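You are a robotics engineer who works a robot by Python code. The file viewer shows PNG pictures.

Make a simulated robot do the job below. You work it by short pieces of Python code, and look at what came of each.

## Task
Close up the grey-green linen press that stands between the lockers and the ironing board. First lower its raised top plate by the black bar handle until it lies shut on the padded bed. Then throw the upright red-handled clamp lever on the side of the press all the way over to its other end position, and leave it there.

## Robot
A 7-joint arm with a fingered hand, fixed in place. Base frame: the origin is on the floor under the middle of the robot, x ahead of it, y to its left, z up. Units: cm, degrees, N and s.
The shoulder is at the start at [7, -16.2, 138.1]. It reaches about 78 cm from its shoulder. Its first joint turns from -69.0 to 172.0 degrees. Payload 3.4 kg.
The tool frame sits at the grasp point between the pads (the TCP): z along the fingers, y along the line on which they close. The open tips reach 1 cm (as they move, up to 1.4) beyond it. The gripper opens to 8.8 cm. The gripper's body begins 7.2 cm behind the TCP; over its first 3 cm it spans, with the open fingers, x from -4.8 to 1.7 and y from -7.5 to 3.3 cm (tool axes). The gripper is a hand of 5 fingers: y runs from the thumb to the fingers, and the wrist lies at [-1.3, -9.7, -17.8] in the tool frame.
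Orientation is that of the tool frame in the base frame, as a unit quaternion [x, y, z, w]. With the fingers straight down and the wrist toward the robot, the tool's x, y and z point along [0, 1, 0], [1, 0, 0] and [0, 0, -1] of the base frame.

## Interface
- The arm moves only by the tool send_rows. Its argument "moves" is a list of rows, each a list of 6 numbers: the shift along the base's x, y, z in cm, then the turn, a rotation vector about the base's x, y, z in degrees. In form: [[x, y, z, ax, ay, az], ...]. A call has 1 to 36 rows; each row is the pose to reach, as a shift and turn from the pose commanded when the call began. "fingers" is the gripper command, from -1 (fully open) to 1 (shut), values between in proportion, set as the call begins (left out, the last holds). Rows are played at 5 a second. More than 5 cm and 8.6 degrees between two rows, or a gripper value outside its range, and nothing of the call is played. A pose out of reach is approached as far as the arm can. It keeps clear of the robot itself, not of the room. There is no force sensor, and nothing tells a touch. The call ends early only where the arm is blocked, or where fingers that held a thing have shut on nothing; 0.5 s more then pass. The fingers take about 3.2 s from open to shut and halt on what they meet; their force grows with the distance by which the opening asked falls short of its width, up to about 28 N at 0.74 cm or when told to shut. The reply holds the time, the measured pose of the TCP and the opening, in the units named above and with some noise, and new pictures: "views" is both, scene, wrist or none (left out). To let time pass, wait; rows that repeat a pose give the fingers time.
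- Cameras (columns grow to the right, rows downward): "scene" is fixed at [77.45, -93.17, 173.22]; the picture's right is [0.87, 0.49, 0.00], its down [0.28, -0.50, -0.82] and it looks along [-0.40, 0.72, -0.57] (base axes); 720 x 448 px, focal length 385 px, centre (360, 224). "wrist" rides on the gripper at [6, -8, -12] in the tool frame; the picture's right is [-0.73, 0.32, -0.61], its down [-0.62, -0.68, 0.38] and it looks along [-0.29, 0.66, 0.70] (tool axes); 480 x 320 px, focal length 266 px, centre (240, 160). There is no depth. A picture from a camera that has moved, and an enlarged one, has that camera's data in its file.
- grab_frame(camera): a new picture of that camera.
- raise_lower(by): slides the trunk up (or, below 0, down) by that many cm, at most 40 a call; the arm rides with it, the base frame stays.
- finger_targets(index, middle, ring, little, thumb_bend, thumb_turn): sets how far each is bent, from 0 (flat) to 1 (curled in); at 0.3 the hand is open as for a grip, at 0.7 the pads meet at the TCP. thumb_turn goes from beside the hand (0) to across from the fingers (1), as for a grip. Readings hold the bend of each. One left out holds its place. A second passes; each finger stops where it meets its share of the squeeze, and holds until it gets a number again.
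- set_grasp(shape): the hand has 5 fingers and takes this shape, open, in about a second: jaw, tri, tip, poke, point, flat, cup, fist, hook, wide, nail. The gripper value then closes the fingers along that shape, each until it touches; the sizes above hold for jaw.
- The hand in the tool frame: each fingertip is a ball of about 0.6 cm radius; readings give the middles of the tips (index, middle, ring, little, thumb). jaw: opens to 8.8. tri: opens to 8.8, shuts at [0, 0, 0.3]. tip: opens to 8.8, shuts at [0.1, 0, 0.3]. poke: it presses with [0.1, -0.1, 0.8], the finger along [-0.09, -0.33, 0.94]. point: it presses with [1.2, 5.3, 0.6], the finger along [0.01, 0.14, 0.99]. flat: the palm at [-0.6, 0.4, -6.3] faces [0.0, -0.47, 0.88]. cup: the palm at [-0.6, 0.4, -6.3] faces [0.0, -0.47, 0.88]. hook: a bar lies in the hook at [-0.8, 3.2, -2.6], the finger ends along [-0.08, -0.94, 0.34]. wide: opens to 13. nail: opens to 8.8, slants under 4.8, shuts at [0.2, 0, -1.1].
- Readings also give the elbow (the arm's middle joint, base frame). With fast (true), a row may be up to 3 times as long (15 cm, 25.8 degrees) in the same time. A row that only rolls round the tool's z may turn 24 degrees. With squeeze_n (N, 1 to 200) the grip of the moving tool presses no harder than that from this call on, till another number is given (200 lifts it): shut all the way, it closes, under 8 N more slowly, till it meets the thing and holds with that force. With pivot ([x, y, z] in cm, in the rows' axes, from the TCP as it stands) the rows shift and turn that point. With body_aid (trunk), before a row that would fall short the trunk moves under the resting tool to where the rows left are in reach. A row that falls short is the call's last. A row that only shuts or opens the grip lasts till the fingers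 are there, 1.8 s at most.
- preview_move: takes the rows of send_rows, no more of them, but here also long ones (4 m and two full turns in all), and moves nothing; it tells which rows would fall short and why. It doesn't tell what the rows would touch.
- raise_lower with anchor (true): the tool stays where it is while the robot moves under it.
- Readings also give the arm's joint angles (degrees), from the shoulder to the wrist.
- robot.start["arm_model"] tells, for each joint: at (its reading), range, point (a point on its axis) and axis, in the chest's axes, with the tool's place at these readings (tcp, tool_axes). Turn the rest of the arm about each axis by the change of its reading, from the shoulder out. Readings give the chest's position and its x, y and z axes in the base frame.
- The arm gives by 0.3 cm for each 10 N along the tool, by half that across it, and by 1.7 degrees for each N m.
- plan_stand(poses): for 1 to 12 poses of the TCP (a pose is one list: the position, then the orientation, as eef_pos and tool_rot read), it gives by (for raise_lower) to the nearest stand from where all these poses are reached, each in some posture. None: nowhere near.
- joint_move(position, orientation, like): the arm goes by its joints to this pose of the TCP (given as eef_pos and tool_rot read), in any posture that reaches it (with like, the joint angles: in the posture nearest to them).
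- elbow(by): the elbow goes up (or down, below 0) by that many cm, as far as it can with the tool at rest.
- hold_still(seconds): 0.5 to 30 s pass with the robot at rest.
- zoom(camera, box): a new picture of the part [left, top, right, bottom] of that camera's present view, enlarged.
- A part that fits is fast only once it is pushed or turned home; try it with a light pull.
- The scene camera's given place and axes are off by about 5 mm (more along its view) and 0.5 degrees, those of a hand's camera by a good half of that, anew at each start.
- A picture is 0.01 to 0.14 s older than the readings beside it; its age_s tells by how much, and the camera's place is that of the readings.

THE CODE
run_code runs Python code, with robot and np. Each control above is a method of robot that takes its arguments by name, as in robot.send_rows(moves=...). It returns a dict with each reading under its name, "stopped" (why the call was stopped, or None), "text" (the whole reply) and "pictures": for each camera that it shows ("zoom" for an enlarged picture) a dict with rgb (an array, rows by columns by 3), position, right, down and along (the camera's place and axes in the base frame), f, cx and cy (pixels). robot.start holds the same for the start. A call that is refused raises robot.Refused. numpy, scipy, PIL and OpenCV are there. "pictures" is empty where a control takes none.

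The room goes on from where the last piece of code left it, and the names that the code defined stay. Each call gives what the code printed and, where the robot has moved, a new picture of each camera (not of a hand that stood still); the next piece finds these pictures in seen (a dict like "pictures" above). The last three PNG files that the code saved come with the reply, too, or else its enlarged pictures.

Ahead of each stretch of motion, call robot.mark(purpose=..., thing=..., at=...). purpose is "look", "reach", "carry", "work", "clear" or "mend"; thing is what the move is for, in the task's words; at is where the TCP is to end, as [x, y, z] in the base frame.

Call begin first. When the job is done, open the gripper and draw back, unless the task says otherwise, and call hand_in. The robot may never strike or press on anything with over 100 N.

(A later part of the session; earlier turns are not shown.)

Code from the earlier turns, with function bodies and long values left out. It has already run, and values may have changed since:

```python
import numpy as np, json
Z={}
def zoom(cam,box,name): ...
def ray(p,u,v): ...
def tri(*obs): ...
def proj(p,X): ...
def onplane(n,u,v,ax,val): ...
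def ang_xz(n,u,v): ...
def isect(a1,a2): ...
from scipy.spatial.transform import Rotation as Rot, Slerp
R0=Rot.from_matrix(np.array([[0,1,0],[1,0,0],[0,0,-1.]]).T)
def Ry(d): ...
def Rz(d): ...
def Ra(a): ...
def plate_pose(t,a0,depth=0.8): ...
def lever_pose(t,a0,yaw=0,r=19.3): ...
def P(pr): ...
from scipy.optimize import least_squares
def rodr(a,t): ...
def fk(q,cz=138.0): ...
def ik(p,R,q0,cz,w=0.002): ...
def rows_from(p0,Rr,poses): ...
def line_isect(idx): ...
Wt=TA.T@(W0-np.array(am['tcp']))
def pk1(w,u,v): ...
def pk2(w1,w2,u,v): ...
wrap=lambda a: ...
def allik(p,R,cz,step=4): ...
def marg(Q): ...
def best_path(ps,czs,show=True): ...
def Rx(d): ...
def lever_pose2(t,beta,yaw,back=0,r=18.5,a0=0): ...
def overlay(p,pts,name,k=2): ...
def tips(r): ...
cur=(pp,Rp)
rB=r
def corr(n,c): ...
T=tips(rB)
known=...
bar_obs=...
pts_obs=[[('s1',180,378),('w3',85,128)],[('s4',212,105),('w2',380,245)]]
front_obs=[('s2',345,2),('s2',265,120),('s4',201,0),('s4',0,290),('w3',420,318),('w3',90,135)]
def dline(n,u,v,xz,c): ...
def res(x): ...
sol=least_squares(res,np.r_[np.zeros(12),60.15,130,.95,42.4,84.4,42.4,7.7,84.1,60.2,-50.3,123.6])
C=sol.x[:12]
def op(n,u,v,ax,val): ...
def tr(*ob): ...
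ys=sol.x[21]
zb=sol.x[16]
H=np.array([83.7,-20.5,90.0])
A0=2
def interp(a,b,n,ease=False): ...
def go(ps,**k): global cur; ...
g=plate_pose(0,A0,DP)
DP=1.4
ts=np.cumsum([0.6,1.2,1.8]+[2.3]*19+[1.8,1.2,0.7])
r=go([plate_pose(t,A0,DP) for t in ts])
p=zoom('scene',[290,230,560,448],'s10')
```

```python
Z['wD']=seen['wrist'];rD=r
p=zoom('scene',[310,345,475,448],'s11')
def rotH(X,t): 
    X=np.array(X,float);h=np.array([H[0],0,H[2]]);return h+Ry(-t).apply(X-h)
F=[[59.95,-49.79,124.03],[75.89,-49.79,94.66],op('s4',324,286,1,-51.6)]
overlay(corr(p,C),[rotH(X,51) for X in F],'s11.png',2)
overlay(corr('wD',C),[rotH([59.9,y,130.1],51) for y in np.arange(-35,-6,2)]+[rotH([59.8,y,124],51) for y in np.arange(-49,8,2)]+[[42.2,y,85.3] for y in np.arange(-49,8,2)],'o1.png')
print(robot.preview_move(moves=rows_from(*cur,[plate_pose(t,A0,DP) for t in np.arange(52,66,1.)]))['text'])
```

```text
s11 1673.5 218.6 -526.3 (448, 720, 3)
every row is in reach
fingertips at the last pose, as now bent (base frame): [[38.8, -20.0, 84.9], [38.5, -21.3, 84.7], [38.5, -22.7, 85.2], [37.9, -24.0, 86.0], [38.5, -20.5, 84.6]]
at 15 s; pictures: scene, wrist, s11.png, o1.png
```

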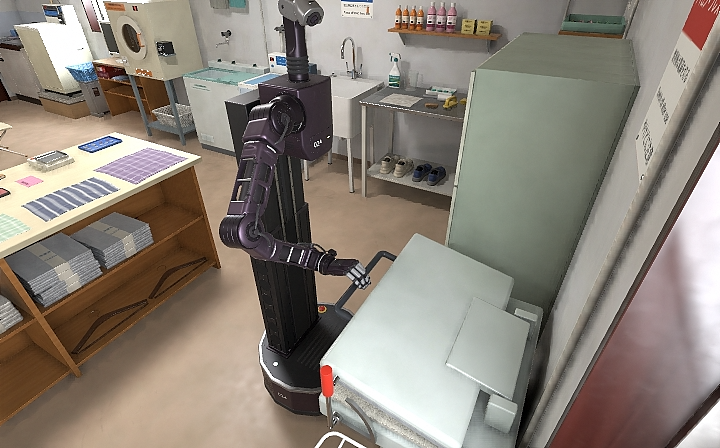

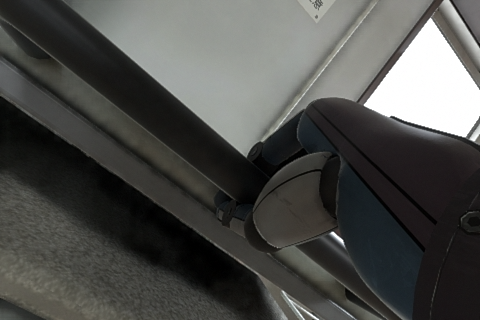

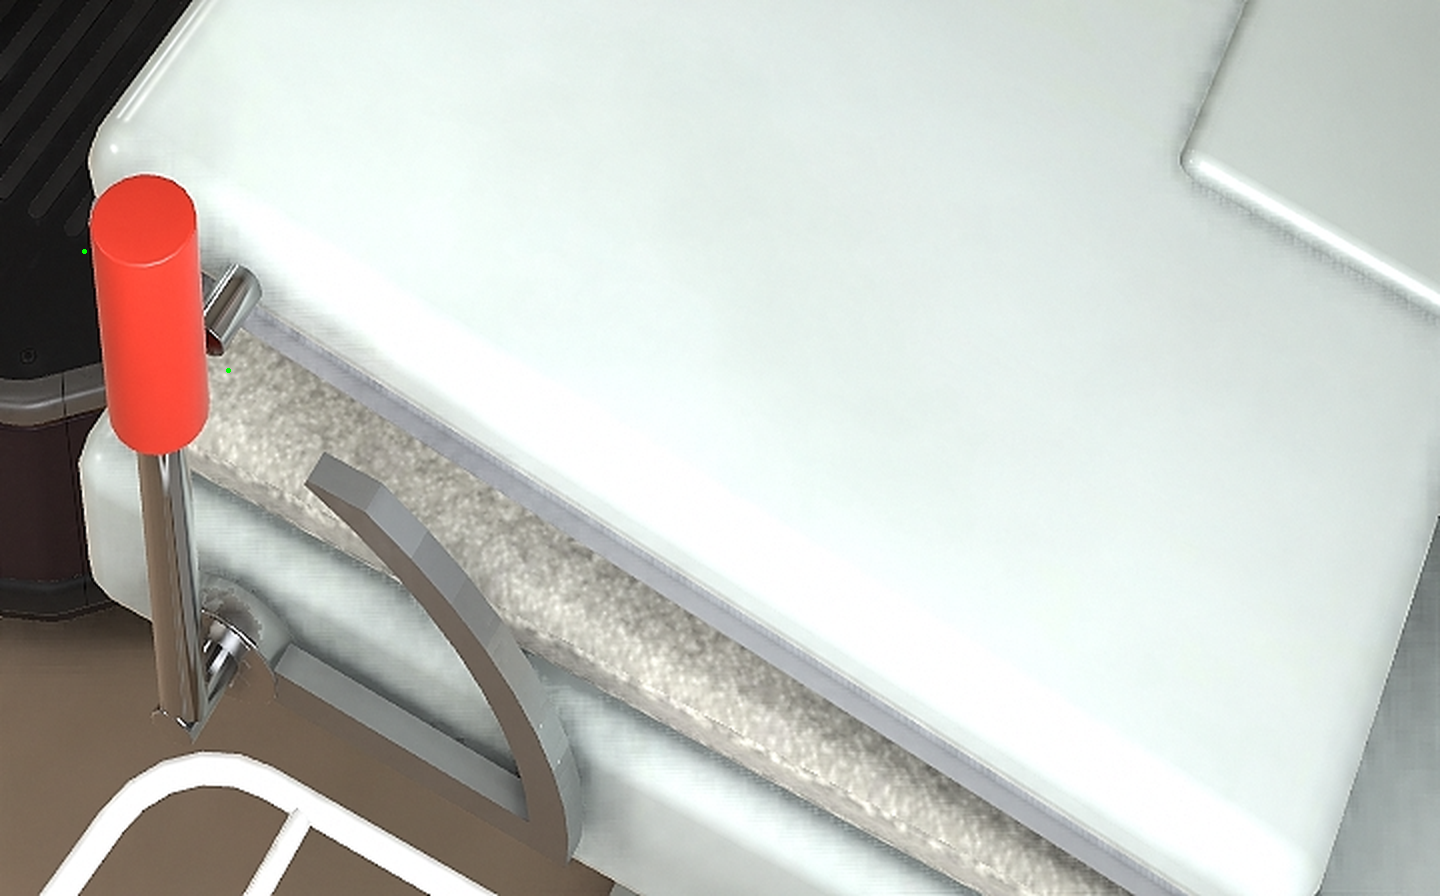

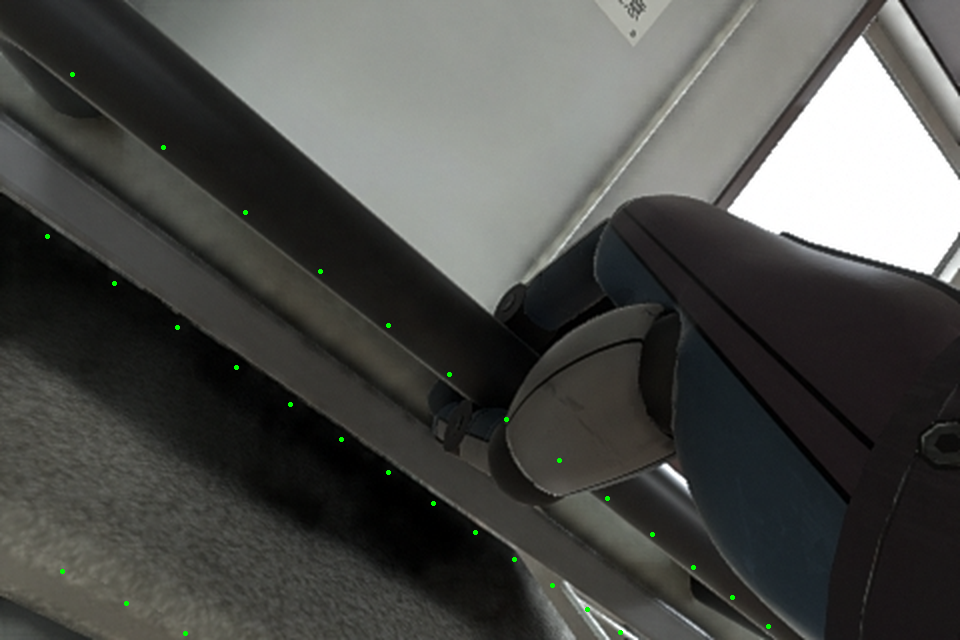

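```python
a=op('s11',122.5,166.5,1,-49.8);b=op('s11',565,446.5,1,-49.8);print(a,b,np.degrees(np.arctan2(a[2]-b[2],b[0]-a[0])))
print('bed edge',op('s11',100,222,1,-49.8),op('s11',480,432,1,-49.8))
def angc(n,u,v):
    o,d=ray(corr(n,C),u,v);return np.degrees(np.arctan2(d[2],d[0]))
def barfrom(n,up,lo):
    a1=np.mean([angc(n,*q) for q in up]);a2=np.mean([angc(n,*q) for q in lo]);D=0.96/np.sin(np.radians(abs(a1-a2)/2));m=np.radians((a1+a2)/2)
    return corr(n,C)['position'][[0,2]]+D*np.array([np.cos(m),np.sin(m)])
print('bar',barfrom('wD',[(55,0),(245,157)],[(10,22),(230,200)]))
print('sole front',op('wD',5,99,0,42.3),op('wD',250,269,0,42.3))
for y in (-51.5,-52,-52.5,-53):
    A=op('s4',324,286,1,y);B=op('s11',104,168,1,y);print(y,A,B,rotH(A,50.2).round(2))
```

```text
[ 47.44 -49.8   93.04] [ 72.49 -49.8   88.78] 9.65137980055055
bed edge [ 45.71 -49.8   86.54] [ 68.35 -49.8   86.02]
bar [37.24952298 97.45072816]
sole front [42.3  -7.74 93.09] [ 42.3  -25.99  93.14]
-51.5 [ 64.63 -51.5  120.25] [ 47.46 -51.5   95.2 ] [ 48.25 -51.5   94.71]
-52 [ 64.79 -52.   120.89] [ 47.82 -52.    96.14] [ 47.86 -52.    95.24]
-52.5 [ 64.94 -52.5  121.53] [ 48.18 -52.5   97.08] [ 47.47 -52.5   95.77]
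-53 [ 65.09 -53.   122.17] [ 48.54 -53.    98.02] [ 47.07 -53.    96.29]
at 15 s; pictures: none, as the robot has not moved
```

```python
ts=51+np.cumsum([0.7,1.4,1.8,1.8,1.6,1.2,0.9,0.6,0.5,0.3]);print(ts[-1])
r=go([plate_pose(t,A0,DP) for t in ts])
p=zoom('scene',[310,345,475,448],'s12')
p=zoom('wrist',[0,60,390,320],'w12')
```

```text
61.8
clock: 17.2
eef_pos: [38.77, -20.55, 88.05]
tool_rot: [0.602, 0.599, 0.374, 0.373]
finger_gap: 0.08
shape: jaw
bend: [0.7, 0.73, 0.72, 0.69, 0.7, 1.0]
fingertips: [[0.51, 0.44, 0.29], [-0.76, 0.0, 0.0], [-2.18, 0.37, -0.2], [-3.61, 1.07, -1.05], [-0.01, -0.11, 0.03]]
joint angles: [2.1, 30.8, -66.0, 58.7, -106.7, -77.7, 155.5]
elbow: [9.57, -29.69, 110.4]
joints allow a turn about the tool's z of: [30.0, -160.0]
trunk travel left (down, up): [-86.7, 7.3]
chest position: [-0.02, -0.04, 138.03]
chest axes: [[1.0, 0.0001, 0.0], [-0.0001, 1.0, 0.0009], [0.0, -0.0009, 1.0]]
aim [ 38.37 -20.5   87.36]
s12 1673.5 218.6 -526.3 (448, 720, 3)
w12 327.3 295.4 123.1 (320, 480, 3)
at 17 s; pictures: scene, wrist, s12.png, w12.png
```

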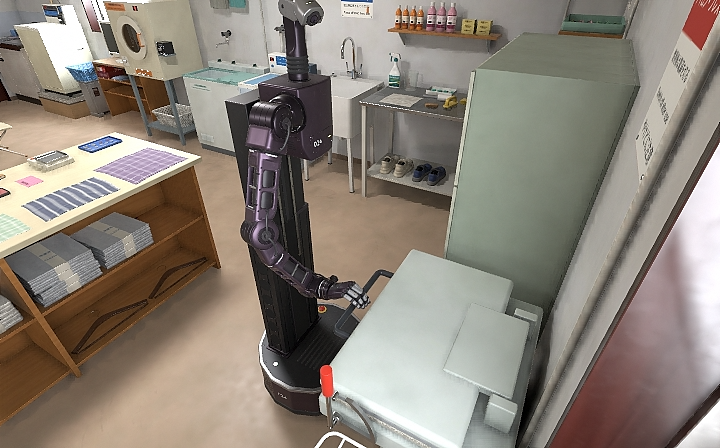

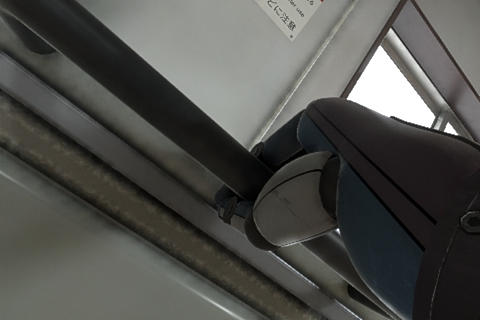

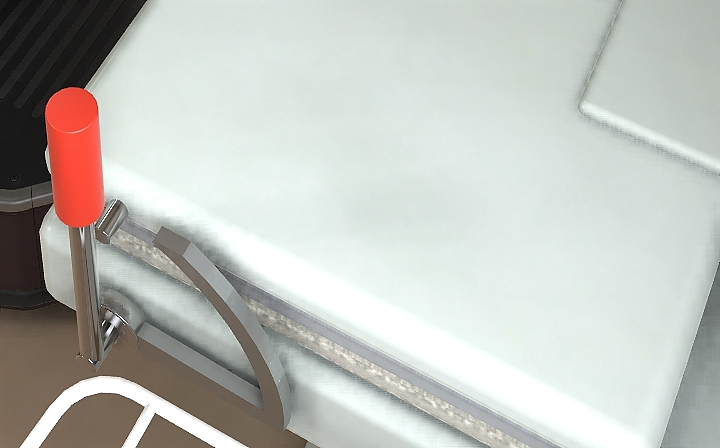

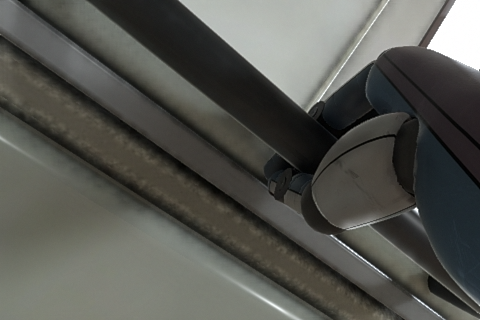

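```python
Z['wE']=seen['wrist'];rE=r
p=zoom('wrist',[0,70,150,170],'w13')
p=zoom('scene',[312,385,385,448],'s13')
p=zoom('scene',[305,358,355,402],'s14')
a=op('s12',120,229,1,-49.8);b=op('s12',530,446,1,-49.8);print(a,b,np.degrees(np.arctan2(a[2]-b[2],b[0]-a[0])))
for y in (-51.5,-52,-52.5,-53,-54,-54.5,-55,-55.5):
    print(y,'hubface',op('s5',328,243,1,y),'axle end',op('s5',288,305,1,y),'top',op('s2',231,99,1,y),'redbot',op('s2',239,200,1,y),'pin',op('s12',103,232,1,y))
```

```text
w13 850.9 768.0 288.0 (320, 480, 3)
s13 2736.1 441.8 -1144.9 (448, 720, 3)
s14 3917.6 665.5 -1364.4 (448, 720, 3)
[ 47.04 -49.8   86.91] [ 70.87 -49.8   87.18] -0.6491480713364874
-51.5 hubface [ 47.3  -51.5   80.27] axle end [ 45.35 -51.5   74.37] top [ 45.68 -51.5   98.93] redbot [ 45.67 -51.5   90.31] pin [ 47.11 -51.5   89.13]
-52 hubface [ 47.67 -52.    81.39] axle end [ 45.73 -52.    75.56] top [ 46.07 -52.    99.83] redbot [ 46.05 -52.    91.3 ] pin [ 47.48 -52.    90.14]
-52.5 hubface [ 48.03 -52.5   82.51] axle end [ 46.12 -52.5   76.75] top [ 46.45 -52.5  100.72] redbot [ 46.43 -52.5   92.3 ] pin [ 47.84 -52.5   91.15]
-53 hubface [ 48.39 -53.    83.62] axle end [ 46.5  -53.    77.94] top [ 46.83 -53.   101.62] redbot [ 46.81 -53.    93.3 ] pin [ 48.2  -53.    92.17]
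-54 hubface [ 49.11 -54.    85.86] axle end [ 47.27 -54.    80.32] top [ 47.59 -54.   103.41] redbot [ 47.58 -54.    95.3 ] pin [ 48.93 -54.    94.19]
-54.5 hubface [ 49.48 -54.5   86.98] axle end [ 47.66 -54.5   81.51] top [ 47.97 -54.5  104.3 ] redbot [ 47.96 -54.5   96.3 ] pin [ 49.3 -54.5  95.2]
-55 hubface [ 49.84 -55.    88.1 ] axle end [ 48.05 -55.    82.7 ] top [ 48.36 -55.   105.2 ] redbot [ 48.34 -55.    97.3 ] pin [ 49.66 -55.    96.22]
-55.5 hubface [ 50.2  -55.5   89.22] axle end [ 48.43 -55.5   83.89] top [ 48.74 -55.5  106.09] redbot [ 48.72 -55.5   98.29] pin [ 50.03 -55.5   97.23]
at 17 s; pictures: w13.png, s13.png, s14.png
```

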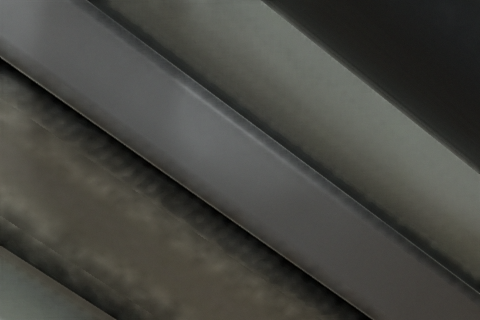

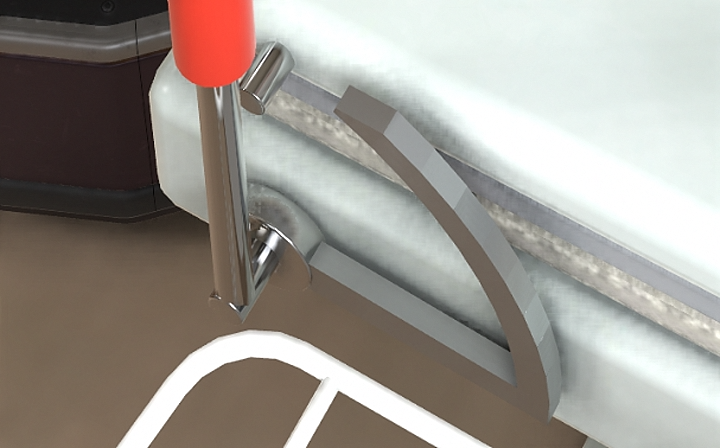

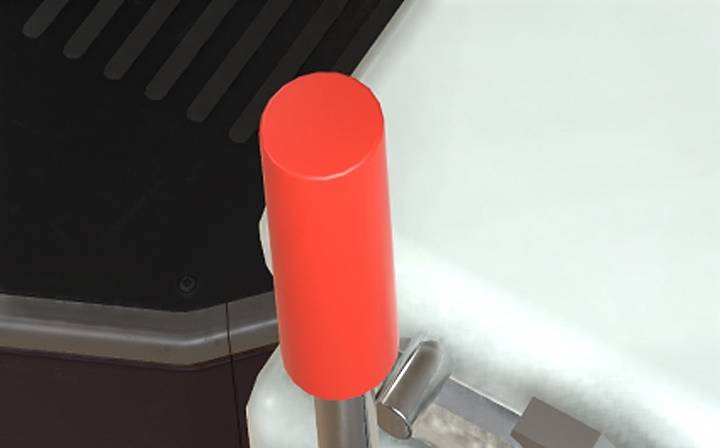

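```python
PV=np.array([47.4,-53.7,80.6])
def lever_pose2(t,beta,yaw,back=0,r=18.4,dp=1.0):
    R=Rz(yaw)*Rx(-beta)*R0;p=PV+[0,0,r]+R.apply([0,0,dp-back])
    return PV+Ry(-t).apply(p-PV),Ry(-t)*R
for beta,yaw in ((35,-10),(35,-20),(40,0),(40,-10),(40,-20),(45,-10)):
    for cz in (121,116):
        print(beta,yaw,cz,end=' ');best_path([lever_pose2(0,beta,yaw,7)]+[lever_pose2(t,beta,yaw) for t in (0,15,30,45,60,75,88)],cz,show=(cz==116))
```

```text
35 -10 121 cost 10319 margins [ 15.  33.  97.  30. 117.  11. 128.]
35 -10 116 cost 7666 margins [ 23.  38. 101.  25. 112.  14. 140.]
   [ 48. -50. 104.] [-35. 105.  30. 102.  52. -67.  31.] [ 15. -45. 122.] [ 40. -40. 119.]
   [ 47. -54.  98.] [-43. 101.  30.  96.  46. -57.  32.] [ 14. -46. 120.] [ 39. -44. 113.]
   [ 43. -54.  98.] [-39.  75.  38. 112.  26. -59.  30.] [  5. -46. 110.] [ 31. -44. 110.]
   [ 39. -54.  96.] [-36.  51.  42. 119.  13. -48.  24.] [ -2. -41. 100.] [ 24. -44. 105.]
   [ 35. -54.  93.] [-31.  29.  46. 117.  12. -26.  12.] [ -5. -33.  93.] [ 18. -44.  98.]
   [ 32. -54.  89.] [-31.  18.  46. 107.  17.   2.   7.] [ -6. -27.  90.] [ 15. -44.  90.]
   [ 30. -54.  85.] [-27.  15.  42.  89.  19.  31.  10.] [ -4. -26.  89.] [ 14. -44.  81.]
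   [ 30. -54.  81.] [-18.  16.  38.  66.  19.  56.  16.] [  0. -26.  88.] [ 14. -44.  74.]
35 -20 121 cost 15495 margins [ 16.  29. 101.  28. 111.  19. 115.]
35 -20 116 cost 9685 margins [ 19.  33. 101.  24. 108.  12. 122.]
   [ 49. -50. 104.] [-38. 114.  26.  97.  56. -69.  43.] [ 18. -44. 125.] [ 43. -39. 119.]
   [ 47. -54.  98.] [-47. 107.  30.  94.  48. -63.  43.] [ 16. -45. 121.] [ 41. -42. 113.]
   [ 43. -54.  98.] [-44.  83.  38. 111.  26. -67.  45.] [  7. -47. 113.] [ 33. -42. 111.]
   [ 38. -54.  96.] [-47.  63.  42. 120.   7. -57.  50.] [ -1. -44. 106.] [ 26. -42. 106.]
   [ 35. -54.  93.] [-35.  35.  42. 120.  -3. -38.  39.] [ -5. -35.  95.] [ 20. -42.  99.]
   [ 32. -54.  89.] [-29.  17.  46. 112.  -9. -11.  39.] [ -5. -27.  90.] [ 16. -42.  92.]
   [ 30. -54.  85.] [-25.  10.  46.  96.  16.  18.  16.] [ -4. -24.  88.] [ 14. -42.  83.]
   [ 30. -54.  81.] [-20.  12.  42.  75.  18.  43.  21.] [ -1. -24.  87.] [ 14. -42.  76.]
40 0 121 none [116, 134, 67, 84, 81, 34, 28, 0]
40 0 116 cost 10327 margins [ 25.  35. 101.  26. 118.  16. 150.]
   [ 47. -50. 104.] [-32.  99.  30. 107.  46. -65.  22.] [ 12. -46. 120.] [ 38. -39. 118.]
   [ 47. -54.  98.] [-41.  96.  30.  99.  41. -54.  22.] [ 12. -47. 118.] [ 38. -44. 113.]
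   [ 43. -54.  98.] [-28.  65.  34. 113.  24. -56.  10.] [  4. -45. 105.] [ 30. -44. 109.]
   [ 39. -54.  96.] [-18.  33.  46. 118.  25. -46. -20.] [  1. -34.  92.] [ 23. -44. 104.]
   [ 35. -54.  93.] [-31.  26.  46. 115.  17. -16.  -4.] [ -5. -32.  92.] [ 18. -44.  96.]
   [ 32. -54.  89.] [-29.  16.  46. 103.   2.  12.  10.] [ -5. -27.  90.] [ 15. -44.  88.]
   [ 30. -54.  85.] [-22.  12.  46.  84.   5.  39.  10.] [ -2. -25.  88.] [ 14. -44.  80.]
   [ 30. -54.  81.] [-11.  14.  46.  58.   6.  65.  14.] [  3. -26.  87.] [ 15. -44.  72.]
40 -10 121 cost 10747 margins [ 15.  33. 101.  29. 121.  15. 123.]
40 -10 116 cost 16999 margins [ 15.  38. 105.  24.  50.  10.   3.]
   [ 48. -50. 104.] [-35. 109.  26. 104.  48. -68.  36.] [ 16. -45. 124.] [ 40. -38. 118.]
   [ 47. -54.  98.] [-45. 102.  30.  98.  41. -60.  35.] [ 15. -46. 120.] [ 40. -42. 113.]
   [ 43. -54.  98.] [-44.  79.  38. 113.  20. -61.  36.] [  6. -47. 111.] [ 32. -42. 110.]
   [ 38. -54.  96.] [-51.  62.  42. 120.  -2. -51.  48.] [ -2. -44. 106.] [ 25. -42. 104.]
   [ 35. -54.  93.] [-44.  41.  38. 119. -25. -33.  58.] [ -7. -38.  98.] [ 19. -42.  98.]
   [ 32. -54.  89.] [-50.  42.  26. 109. -76. -41. 118.] [ -8. -38. 100.] [ 16. -42.  90.]
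   [ 30. -54.  85.] [ -41.   39.   14.   91. -102.  -57.  148.] [ -6. -36.  96.] [ 14. -42.  81.]
   [ 30. -54.  81.] [ -27.   34.    6.   69. -114.  -71.  169.] [ -2. -34.  92.] [ 15. -42.  74.]
40 -20 121 cost 17334 margins [ 12.  26. 101.  28. 114.  16.  99.]
40 -20 116 cost 11161 margins [ 19.  28.  97.  23. 110.  11. 120.]
   [ 49. -50. 104.] [-39. 119.  22.  98.  54. -69.  48.] [ 19. -43. 127.] [ 43. -37. 118.]
   [ 47. -54.  98.] [-47. 110.  26.  95.  45. -65.  46.] [ 17. -45. 122.] [ 42. -41. 113.]
   [ 43. -54.  98.] [-43.  85.  34. 112.  22. -70.  48.] [  8. -47. 114.] [ 34. -41. 110.]
   [ 38. -54.  96.] [-45.  64.  38. 121.   2. -63.  52.] [  0. -45. 106.] [ 26. -41. 106.]
   [ 35. -54.  93.] [-28.  29.  42. 121.  -4. -41.  27.] [ -3. -33.  92.] [ 21. -41.  99.]
   [ 32. -54.  89.] [-22.  10.  50. 113.   9. -14.   8.] [ -2. -24.  87.] [ 17. -41.  92.]
   [ 30. -54.  85.] [-24.   8.  46.  98.  28.  16.  -0.] [ -3. -23.  87.] [ 15. -41.  83.]
   [ 30. -54.  81.] [-19.  10.  42.  78.  24.  40.  12.] [ -1. -23.  87.] [ 15. -41.  76.]
45 -10 121 cost 12827 margins [ 15.  28. 101.  28. 124.  16. 117.]
45 -10 116 cost 12043 margins [ 23.  31.  97.  23. 119.  14. 128.]
   [ 48. -50. 103.] [-34. 115.  18. 106.  45. -67.  44.] [ 17. -44. 126.] [ 41. -36. 117.]
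   [ 47. -54.  98.] [-43. 107.  22.  99.  37. -61.  40.] [ 16. -45. 122.] [ 40. -41. 112.]
   [ 43. -54.  98.] [-31.  76.  26. 114.  14. -66.  33.] [  6. -46. 110.] [ 32. -41. 109.]
   [ 38. -54.  96.] [-19.  37.  38. 121.   4. -55.   5.] [  2. -36.  93.] [ 25. -41. 104.]
   [ 35. -54.  93.] [-15.  14.  50. 119.  14. -31. -16.] [  1. -26.  87.] [ 20. -41.  97.]
   [ 32. -54.  89.] [-21.   8.  50. 110.  37.  -3. -29.] [ -2. -23.  87.] [ 17. -41.  90.]
   [ 30. -54.  85.] [-24.  11.  42.  93.  31.  28. -11.] [ -3. -24.  88.] [ 15. -41.  81.]
   [ 30. -54.  81.] [-17.  13.  38.  71.  27.  52.   1.] [  0. -24.  87.] [ 16. -41.  74.]
at 17 s; pictures: none, as the robot has not moved
```

```python
from scipy.interpolate import CubicSpline
BE,YW=35,-10
pre=lever_pose2(0,BE,YW,8.5);print(pre[0])
rel=(np.array([38.4,-20.5,88.3]),Ra(63))
wp=np.array([rel[0],[34.8,-21,90.6],[33.8,-26,96.5],[38.5,-37,104],[44.5,-45.5,106.3],pre[0]])
d=np.r_[0,np.cumsum(np.linalg.norm(np.diff(wp,axis=0),axis=1))];cs=CubicSpline(d,wp,bc_type='natural')
n=22;w=np.minimum(1,np.minimum(np.arange(1,n+1),np.arange(n,0,-1))/4);us=np.cumsum(w)/w.sum()
sl=Slerp([0,1],Rot.concatenate([rel[1],pre[1]]))
path=[(cs(u*d[-1]),sl(min(u,1))) for u in us]
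for p_,R_ in path[:9]:print(p_.round(1),'thumb',(p_+R_.apply([0,-3.6,0.2])).round(1),'fing',(p_+R_.apply([0,3.6,0.3])).round(1),'wrist',(p_+R_.apply(Wt)).round(1))
print(robot.preview_move(moves=rows_from(*cur,path+[lever_pose2(t,BE,YW) for t in (0,15,30,45,60,70,80,88)]))['text'])
def wcam(pr):
    p_,R_=pr;return dict(position=p_+R_.apply([6,-8,-12]),right=R_.apply([-.73,.32,-.61]),down=R_.apply([-.62,-.68,.38]),along=R_.apply([-.29,.66,.70]),f=266,cx=240,cy=160)
print(proj(wcam(pre),np.array([PV,PV+[0,0,14],PV+[0,0,22.2]])))
```

```text
[ 48.14700377 -49.46353109 105.14364033]
[ 37.9 -20.5  88.6] thumb [ 36.4 -20.5  85.3] fing [ 39.8 -20.5  91.6] wrist [ 17.6 -21.6  88.3]
[ 36.8 -20.6  89.1] thumb [ 35.2 -20.6  85.9] fing [ 38.9 -20.5  92.1] wrist [ 16.6 -21.4  89.5]
[ 35.4 -20.8  90. ] thumb [ 33.7 -20.8  86.9] fing [ 37.6 -20.7  92.9] wrist [ 15.2 -21.2  91.3]
[ 34.2 -21.5  91.5] thumb [ 32.2 -21.6  88.4] fing [ 36.5 -21.5  94.2] wrist [ 14.  -21.4  93.9]
[ 33.6 -22.8  93.1] thumb [ 31.5 -22.9  90.2] fing [ 36.1 -22.7  95.7] wrist [ 13.6 -22.1  96.7]
[ 33.6 -24.4  94.9] thumb [ 31.3 -24.5  92.1] fing [ 36.2 -24.3  97.4] wrist [ 13.9 -23.1  99.7]
[ 33.8 -26.1  96.6] thumb [ 31.4 -26.3  94. ] fing [ 36.6 -26.1  98.9] wrist [ 14.5 -24.2 102.5]
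[ 34.3 -27.9  98.2] thumb [ 31.7 -28.   95.7] fing [ 37.2 -27.9 100.3] wrist [ 15.4 -25.3 105.1]
[ 34.8 -29.6  99.5] thumb [ 32.1 -29.7  97.2] fing [ 37.9 -29.6 101.5] wrist [ 16.4 -26.4 107.5]
would fall short: row 28, 29, 30 (row 28: joint 7 at its end (1 is at the shoulder); short by 2.8 cm and 9.0 degrees; the last pose is in reach with the trunk moved by -20.0 cm; with body_aid the robot looks for a place from which the rows are in reach)
fingertips at the last pose, as now bent (base frame): [[30.4, -54.1, 81.5], [29.4, -54.8, 81.0], [28.4, -56.0, 81.2], [26.9, -56.7, 81.8], [29.8, -54.2, 81.0]]
[[ 33.57244327 206.04122039]
 [133.46393105 225.07448906]
 [219.62061307 241.49073545]]
at 17 s; pictures: scene, wrist
```

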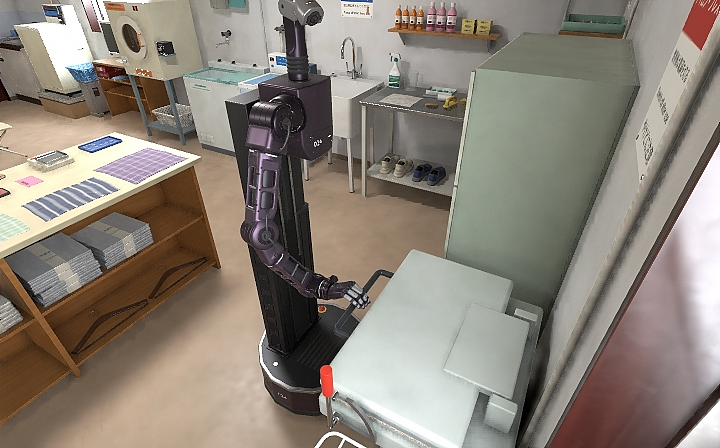

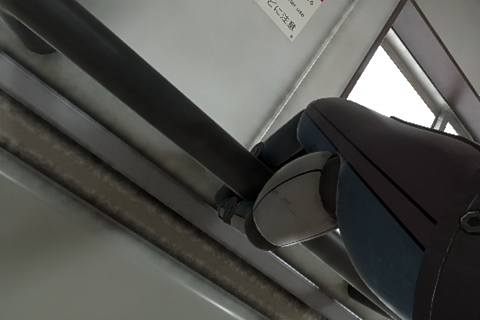

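```python
robot.mark(purpose='clear',thing='black bar handle of the top plate',at=[34.2,-21.5,91.5])
r=go(interp(cur,rel,7),fingers=-0.4)
if r['finger_gap']>4.5 and not r['stopped']:
    robot.mark(purpose='reach',thing='red-handled clamp lever',at=list(map(float,lever_pose2(0,BE,YW)[0].round(1))))
    r=go(path,fingers=-0.6)
    p=zoom('wrist',[0,120,300,320],'w15')
    p=zoom('scene',[260,290,480,448],'s15')
```

```text
clock: 19.7
eef_pos: [38.42, -20.37, 88.2]
tool_rot: [0.604, 0.602, 0.369, 0.37]
finger_gap: 6.29
shape: jaw
bend: [0.42, 0.42, 0.42, 0.43, 0.41, 0.99]
fingertips: [[0.49, 3.68, 0.26], [-0.97, 3.58, 0.42], [-2.34, 3.66, 0.0], [-3.49, 3.85, -1.07], [-0.04, -3.85, 0.36]]
joint angles: [-2.4, 30.8, -57.5, 62.4, -112.3, -72.7, 154.7]
elbow: [7.57, -29.92, 110.01]
joints allow a turn about the tool's z of: [40.0, -160.0]
trunk travel left (down, up): [-86.7, 7.3]
chest position: [-0.05, -0.28, 137.95]
chest axes: [[1.0, 0.0, 0.0002], [0.0, 1.0, 0.0017], [-0.0002, -0.0017, 1.0]]
aim [ 38.4 -20.5  88.3]
clock: 25.1
eef_pos: [48.19, -49.31, 105.13]
tool_rot: [0.731, 0.613, -0.23, 0.191]
finger_gap: 7.11
shape: jaw
bend: [0.38, 0.38, 0.38, 0.41, 0.37, 0.99]
fingertips: [[0.55, 4.15, 0.26], [-0.85, 4.07, 0.41], [-2.35, 4.18, 0.03], [-3.6, 3.84, -1.22], [0.04, -4.26, 0.25]]
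joint angles: [22.5, 63.9, -34.0, 92.4, 17.3, -65.7, 28.8]
elbow: [14.57, -42.87, 124.97]
joints allow a turn about the tool's z of: [30.0, -100.0]
trunk travel left (down, up): [-86.7, 7.3]
chest position: [0.08, -0.25, 137.99]
chest axes: [[1.0, 0.0, -0.0004], [0.0, 1.0, 0.0024], [0.0004, -0.0024, 1.0]]
aim [ 48.15 -49.46 105.14]
w15 425.5 384.0 64.0 (320, 480, 3)
s15 1091.0 331.6 -187.1 (448, 720, 3)
at 25 s; pictures: scene, wrist, w15.png, s15.png
```

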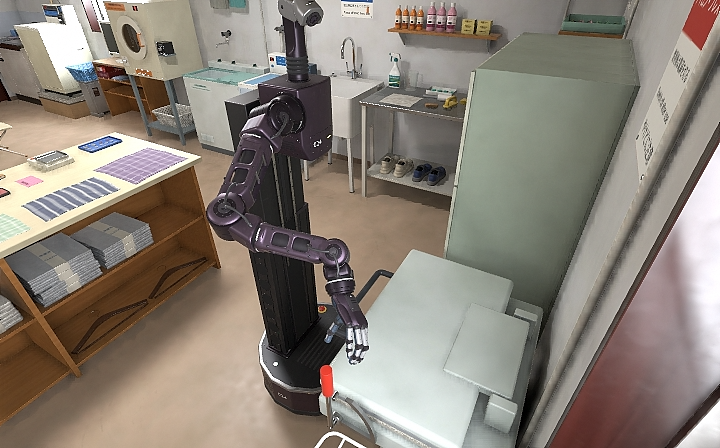

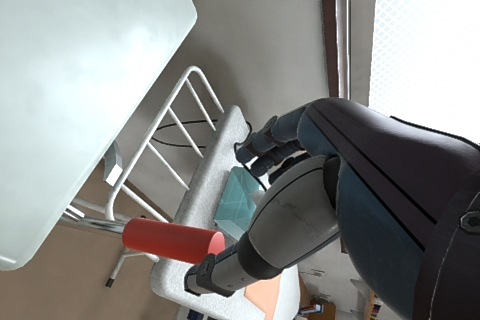

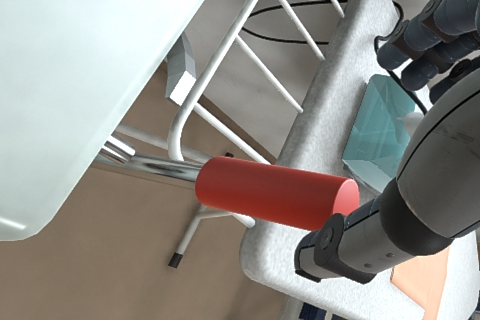

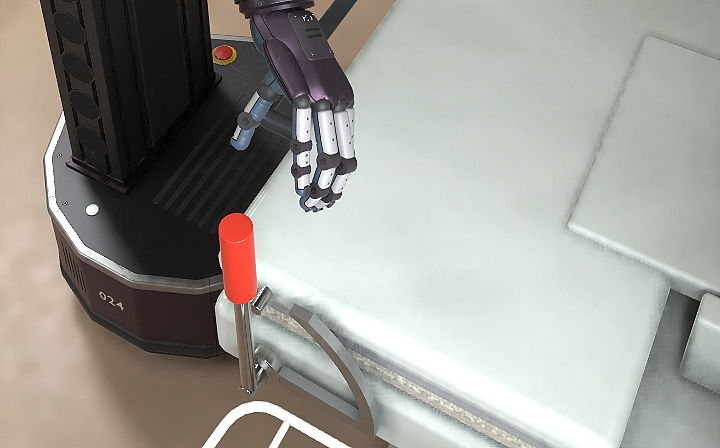

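```python
rF=r;Z['wF']=seen['wrist']
p=zoom('wrist',[45,180,135,240],'w16')
print('top',tr(('s14',322,125),('w15',346,207)))
print('bottom',tr(('s14',340,350),('w15',211,181)))
print('hook tip',tr(('s13',342,99),('w15',181,88)))
print('pivot',tr(('s13',236,293),('w15',105,158)))
p=zoom('scene',[315,320,385,375],'s16');overlay(corr(p,C),list(tips(r)),'s16.png',1)
overlay(corr('w15',C),[PV+[0,0,h] for h in (0,7,14,18,22.2)]+list(tips(r)),'o1.png',2)
```

```text
w16 1418.2 1040.0 -106.7 (320, 480, 3)
top (array([ 47.15, -53.62, 102.62]), [0.14, 0.14])
bottom (array([ 47.12, -53.65,  94.61]), [0.18, 0.18])
hook tip (array([ 50.77, -51.42,  91.73]), [0.2, 0.2])
pivot (array([ 47.9, -55.1,  83.6]), [0.5, 0.5])
s16 3134.0 441.5 -782.0 (448, 720, 3)
at 25 s; pictures: w16.png, s16.png, o1.png
```

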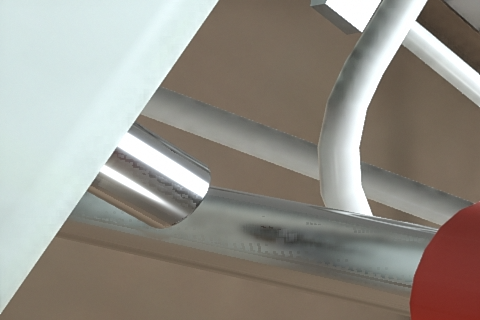

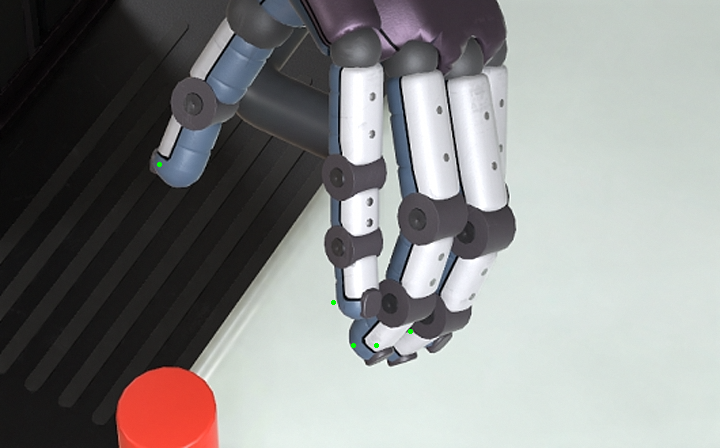

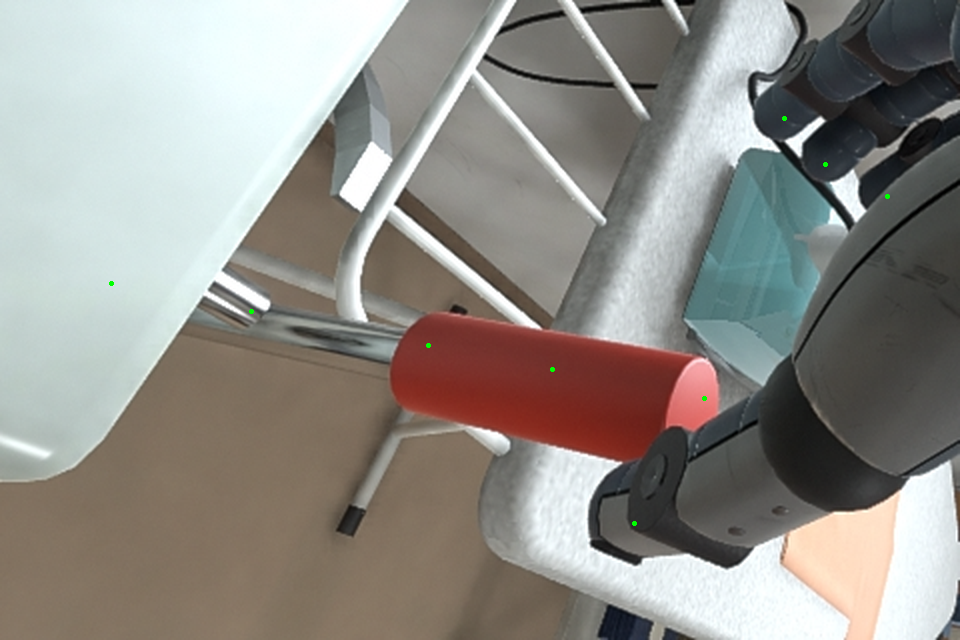

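```python
PV=np.array([47.0,-53.8,80.6])
robot.mark(purpose='reach',thing='red-handled clamp lever',at=list(map(float,lever_pose2(0,BE,YW)[0].round(1))))
r=robot.raise_lower(by=-21,anchor=True);print(r['text'])
print(robot.preview_move(moves=rows_from(*cur,[lever_pose2(t,BE,YW) for t in np.arange(0,101,5)]))['text'])
```

```text
clock: 28.7
eef_pos: [48.28, -49.23, 105.18]
tool_rot: [0.732, 0.613, -0.23, 0.19]
finger_gap: 7.11
shape: jaw
bend: [0.38, 0.38, 0.38, 0.41, 0.37, 0.99]
fingertips: [[0.55, 4.15, 0.26], [-0.85, 4.07, 0.41], [-2.35, 4.18, 0.03], [-3.6, 3.84, -1.22], [0.04, -4.26, 0.25]]
joint angles: [80.5, 79.3, -72.5, 102.9, 44.0, -81.4, 21.6]
elbow: [15.6, -46.22, 117.05]
trunk travel left (down, up): [-65.7, 28.3]
chest position: [0.04, -0.33, 117.37]
chest axes: [[1.0, 0.0, -0.0004], [0.0, 1.0, 0.0025], [0.0004, -0.0025, 1.0]]
would fall short: row 13, 14, 15, 16, 17, 18, 19, 20, 21 (row 13: joint 3, 6 at its end (1 is at the shoulder); short by 0.8 cm and 3.0 degrees; the last pose is in reach with the trunk moved by -10.0 cm; with body_aid the robot looks for a place from which the rows are in reach)
fingertips at the last pose, as now bent (base frame): [[29.6, -54.7, 81.5], [28.9, -55.8, 81.2], [27.8, -56.8, 80.8], [26.2, -57.1, 80.3], [30.8, -53.6, 73.3]]
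at 29 s; pictures: scene, wrist
```

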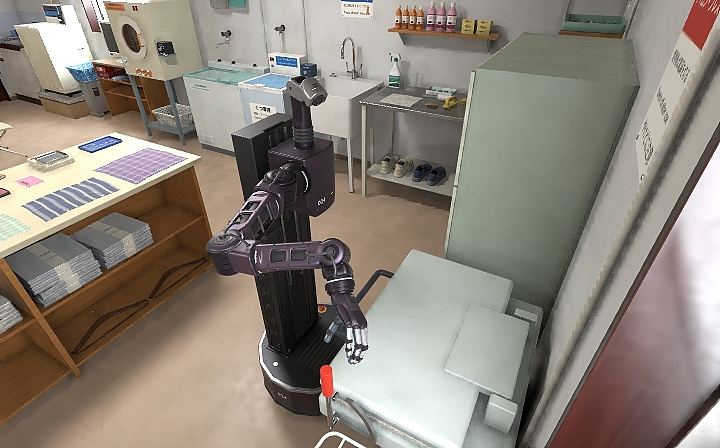

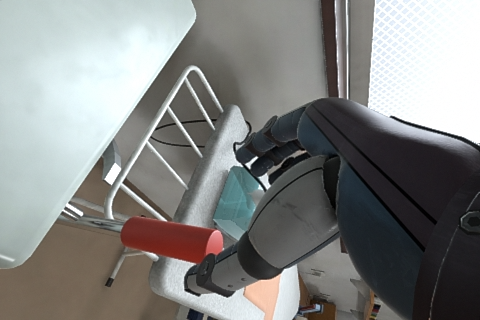

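```python
TS=np.arange(0,94,3)
for be,yw in ((35,-10),(35,0),(35,8),(40,0),(45,0),(30,0),(25,0),(25,-10),(20,-20),(45,10),(50,0),(55,5),(35,-25)):
    ps=interp(cur,lever_pose2(0,be,yw),4)[:-1]+[lever_pose2(t,be,yw) for t in TS]
    print(be,yw,robot.preview_move(moves=rows_from(*cur,ps))['text'].split('\n')[0][:230])
for t in (0,15,30,45):
    Q=allik(*lever_pose2(t,35,-10),117.3,8);Q=Q[(Q[:,5]<0)&(Q[:,1]>0)&(Q[:,1]<90)];print(t)
    for q in Q:print('  ',q.round(),fk(q,117.3)[2][3].round())
```

```text
35 -10 would fall short: row 24, 25, 26, 27, 28, 29, 30, 31, 32, 33, 34, 35 (row 24: joint 3, 6 at its end (1 is at the shoulder); short by 0.9 cm and 3.0 degrees; another posture of the arm reaches the last pose; with body_aid the robot
35 0 would fall short: row 23, 24, 25, 26, 27, 28, 29, 30, 31, 32, 33, 34, 35 (row 23: joint 3, 6 at its end (1 is at the shoulder); short by 0.4 cm and 1.0 degrees; the last pose is in reach with the trunk moved by -5.0 cm; with body_
35 8 would fall short: row 25, 26, 27, 28, 29, 30, 31, 32, 33, 34, 35 (row 25: joint 2, 3 at its end (1 is at the shoulder); short by 0.9 cm and 3.0 degrees; the last pose is in reach with the trunk moved by -10.0 cm; with body_aid the
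40 0 would fall short: row 23, 24, 25, 26, 27, 28, 29, 30, 31, 32, 33, 34, 35 (row 23: joint 3, 6 at its end (1 is at the shoulder); short by 1.0 cm and 3.0 degrees; another posture of the arm reaches the last pose; with body_aid the r
45 0 would fall short: row 22, 23, 24, 25, 26, 27, 28, 29, 30, 31, 32, 33, 34, 35 (row 22: joint 3, 6 at its end (1 is at the shoulder); short by 0.8 cm and 2.0 degrees; another posture of the arm reaches the last pose; with body_aid t
30 0 would fall short: row 25, 26, 27, 28, 29, 30, 31, 32, 33, 34, 35 (row 25: joint 2, 3 at its end (1 is at the shoulder); short by 0.4 cm and 1.0 degrees; the last pose is in reach with the trunk moved by -5.0 cm; with body_aid the 
25 0 would fall short: row 26, 27, 28, 29, 30, 31, 32, 33, 34, 35 (row 26: joint 2, 3 at its end (1 is at the shoulder); short by 0.5 cm and 2.0 degrees; the last pose is in reach with the trunk moved by -10.0 cm; with body_aid the rob
25 -10 would fall short: row 26, 27, 28, 29, 30, 31, 32, 33, 34, 35 (row 26: joint 2, 3, 7 at its end (1 is at the shoulder); short by 0.7 cm and 2.0 degrees; another posture of the arm reaches the last pose; with body_aid the robot look
20 -20 would fall short: row 26, 27, 28, 29, 30, 31, 32, 33, 34, 35 (row 26: joint 2, 3, 7 at its end (1 is at the shoulder); short by 0.6 cm and 2.0 degrees; another posture of the arm reaches the last pose; with body_aid the robot look
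45 10 would fall short: row 22, 23, 24, 25, 26, 27, 28, 29, 30, 31, 32, 33, 34, 35 (row 22: joint 3, 6 at its end (1 is at the shoulder); short by 1.2 cm and 3.0 degrees; the last pose is in reach with the trunk moved by -10.0 cm; with 
50 0 would fall short: row 21, 22, 23, 24, 25, 26, 27, 28, 29, 30, 31, 32, 33, 34, 35 (row 21: joint 3, 6 at its end (1 is at the shoulder); short by 0.8 cm and 3.0 degrees; another posture of the arm reaches the last pose; with body_a
55 5 would fall short: row 20, 21, 22, 23, 24, 25, 26, 27, 28, 29, 30, 31, 32, 33, 34, 35 (row 20: joint 3, 6 at its end (1 is at the shoulder); short by 1.0 cm and 3.0 degrees; the last pose is in reach with the trunk moved by -5.0 cm
35 -25 would fall short: row 25, 26, 27, 28, 29, 30, 31, 32, 33, 34, 35 (row 25: joint 3, 6 at its end (1 is at the shoulder); short by 0.7 cm and 2.0 degrees; another posture of the arm reaches the last pose; with body_aid the robot loo
0
   [ 132.   81. -146.   97.   44.  -57.   32.] [ 14. -46. 120.]
   [ 125.   82. -138.   97.   43.  -59.   31.] [ 13. -46. 119.]
   [ 119.   83. -130.   97.   43.  -60.   29.] [ 13. -46. 119.]
   [ 112.   83. -122.   97.   43.  -60.   28.] [ 13. -46. 118.]
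   [ 105.   84. -114.   97.   42.  -61.   28.] [ 13. -46. 118.]
   [  98.   84. -106.   97.   42.  -62.   27.] [ 13. -46. 117.]
   [ 90.  84. -98.  97.  42. -62.  26.] [ 13. -46. 117.]
   [ 83.  84. -90.  97.  41. -63.  25.] [ 13. -47. 117.]
   [ 76.  84. -82.  97.  41. -64.  25.] [ 13. -46. 116.]
   [ 69.  84. -74.  97.  41. -64.  24.] [ 13. -46. 116.]
   [ 61.  84. -66.  97.  40. -65.  23.] [ 13. -46. 116.]
   [ 54.  83. -58.  97.  40. -65.  22.] [ 13. -46. 115.]
   [ 47.  83. -50.  97.  39. -66.  21.] [ 13. -46. 115.]
   [ 41.  82. -42.  97.  39. -67.  20.] [ 13. -46. 114.]
   [ 34.  81. -34.  97.  38. -68.  18.] [ 13. -46. 113.]
   [ 28.  79. -26.  97.  37. -70.  16.] [ 13. -46. 112.]
   [ 23.  76. -18.  97.  35. -72.  13.] [ 13. -46. 111.]
   [ 20.  72. -10.  97.  33. -75.   9.] [ 13. -45. 109.]
   [ 18.  66.  -2.  97.  29. -78.   3.] [ 14. -44. 106.]
   [ 58.   4.  62.  97. -30. -78. -81.] [ 34. -21. 102.]
   [ 65.   0.  70.  97. -35. -73. -89.] [ 36. -19. 105.]
   [ 101.    0.  110.   97.  -47.  -44. -126.] [ 38. -19. 122.]
   [ 108.    4.  118.   97.  -47.  -37. -136.] [ 37. -21. 126.]
   [ 115.    8.  126.   97.  -44.  -30. -148.] [ 35. -23. 129.]
   [ 122.   14.  134.   97.  -36.  -24. -166.] [ 33. -25. 131.]
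   [129.  21. 142.  97. -19. -18. 167.] [ 31. -29. 133.]
15
   [ -9.  53.  30. 112.  22. -69.   2.] [  7. -42. 100.]
   [-24.  66.  30. 112.  24. -62.  20.] [  5. -45. 106.]
   [  9.  33.  38. 112.  15. -78. -26.] [ 13. -34.  93.]
   [-42.  75.  38. 112.  24. -57.  33.] [  5. -46. 111.]
   [-54.  78.  46. 112.  23. -55.  38.] [  5. -47. 113.]
   [-64.  80.  54. 112.  23. -54.  41.] [  5. -47. 114.]
   [ 60.   0.  78. 112. -12. -80. -95.] [ 34. -19. 102.]
   [  87.    0.  102.  112.  -21.  -70. -127.] [ 38. -19. 115.]
   [  96.    3.  110.  112.  -23.  -66. -138.] [ 38. -20. 120.]
   [ 106.    7.  118.  112.  -24.  -61. -150.] [ 37. -22. 124.]
   [ 116.   13.  126.  112.  -23.  -56. -164.] [ 35. -25. 129.]
   [138.  33. 142. 112. -15. -44. 155.] [ 26. -34. 134.]
30
   [-14.  31.  46. 118.  22. -54. -12.] [  3. -34.  92.]
   [-60.  63.  46. 118.  -2. -44.  56.] [ -2. -45. 110.]
   [  2.  19.  54. 118.  24. -63. -35.] [ 10. -28.  89.]
   [ 15.  11.  62. 118.  24. -70. -52.] [ 16. -24.  89.]
   [ 26.   6.  70. 118.  21. -75. -66.] [ 22. -22.  90.]
   [ 37.   3.  78. 118.  18. -80. -79.] [ 26. -20.  93.]
   [166.  63. 134. 118. -24. -59. 129.] [ 12. -45. 129.]
45
   [-50.  44.  38. 116. -32. -29.  73.] [ -7. -39. 102.]
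   [-31.  26.  46. 116.  14. -24.   8.] [ -5. -32.  93.]
   [-18.  16.  54. 116.  38. -32. -28.] [ -0. -27.  89.]
   [ -6.   9.  62. 116.  45. -42. -47.] [  5. -24.  87.]
   [  4.   5.  70. 116.  48. -52. -59.] [ 10. -21.  87.]
   [ 15.   2.  78. 116.  47. -61. -69.] [ 15. -20.  88.]
   [ 25.   0.  86. 116.  46. -69. -78.] [ 20. -19.  89.]
   [ 35.   0.  94. 116.  42. -77. -87.] [ 25. -19.  92.]
   [162.  73. 126. 116. -42. -79. 144.] [ 11. -46. 123.]
at 29 s; pictures: scene, wrist
```

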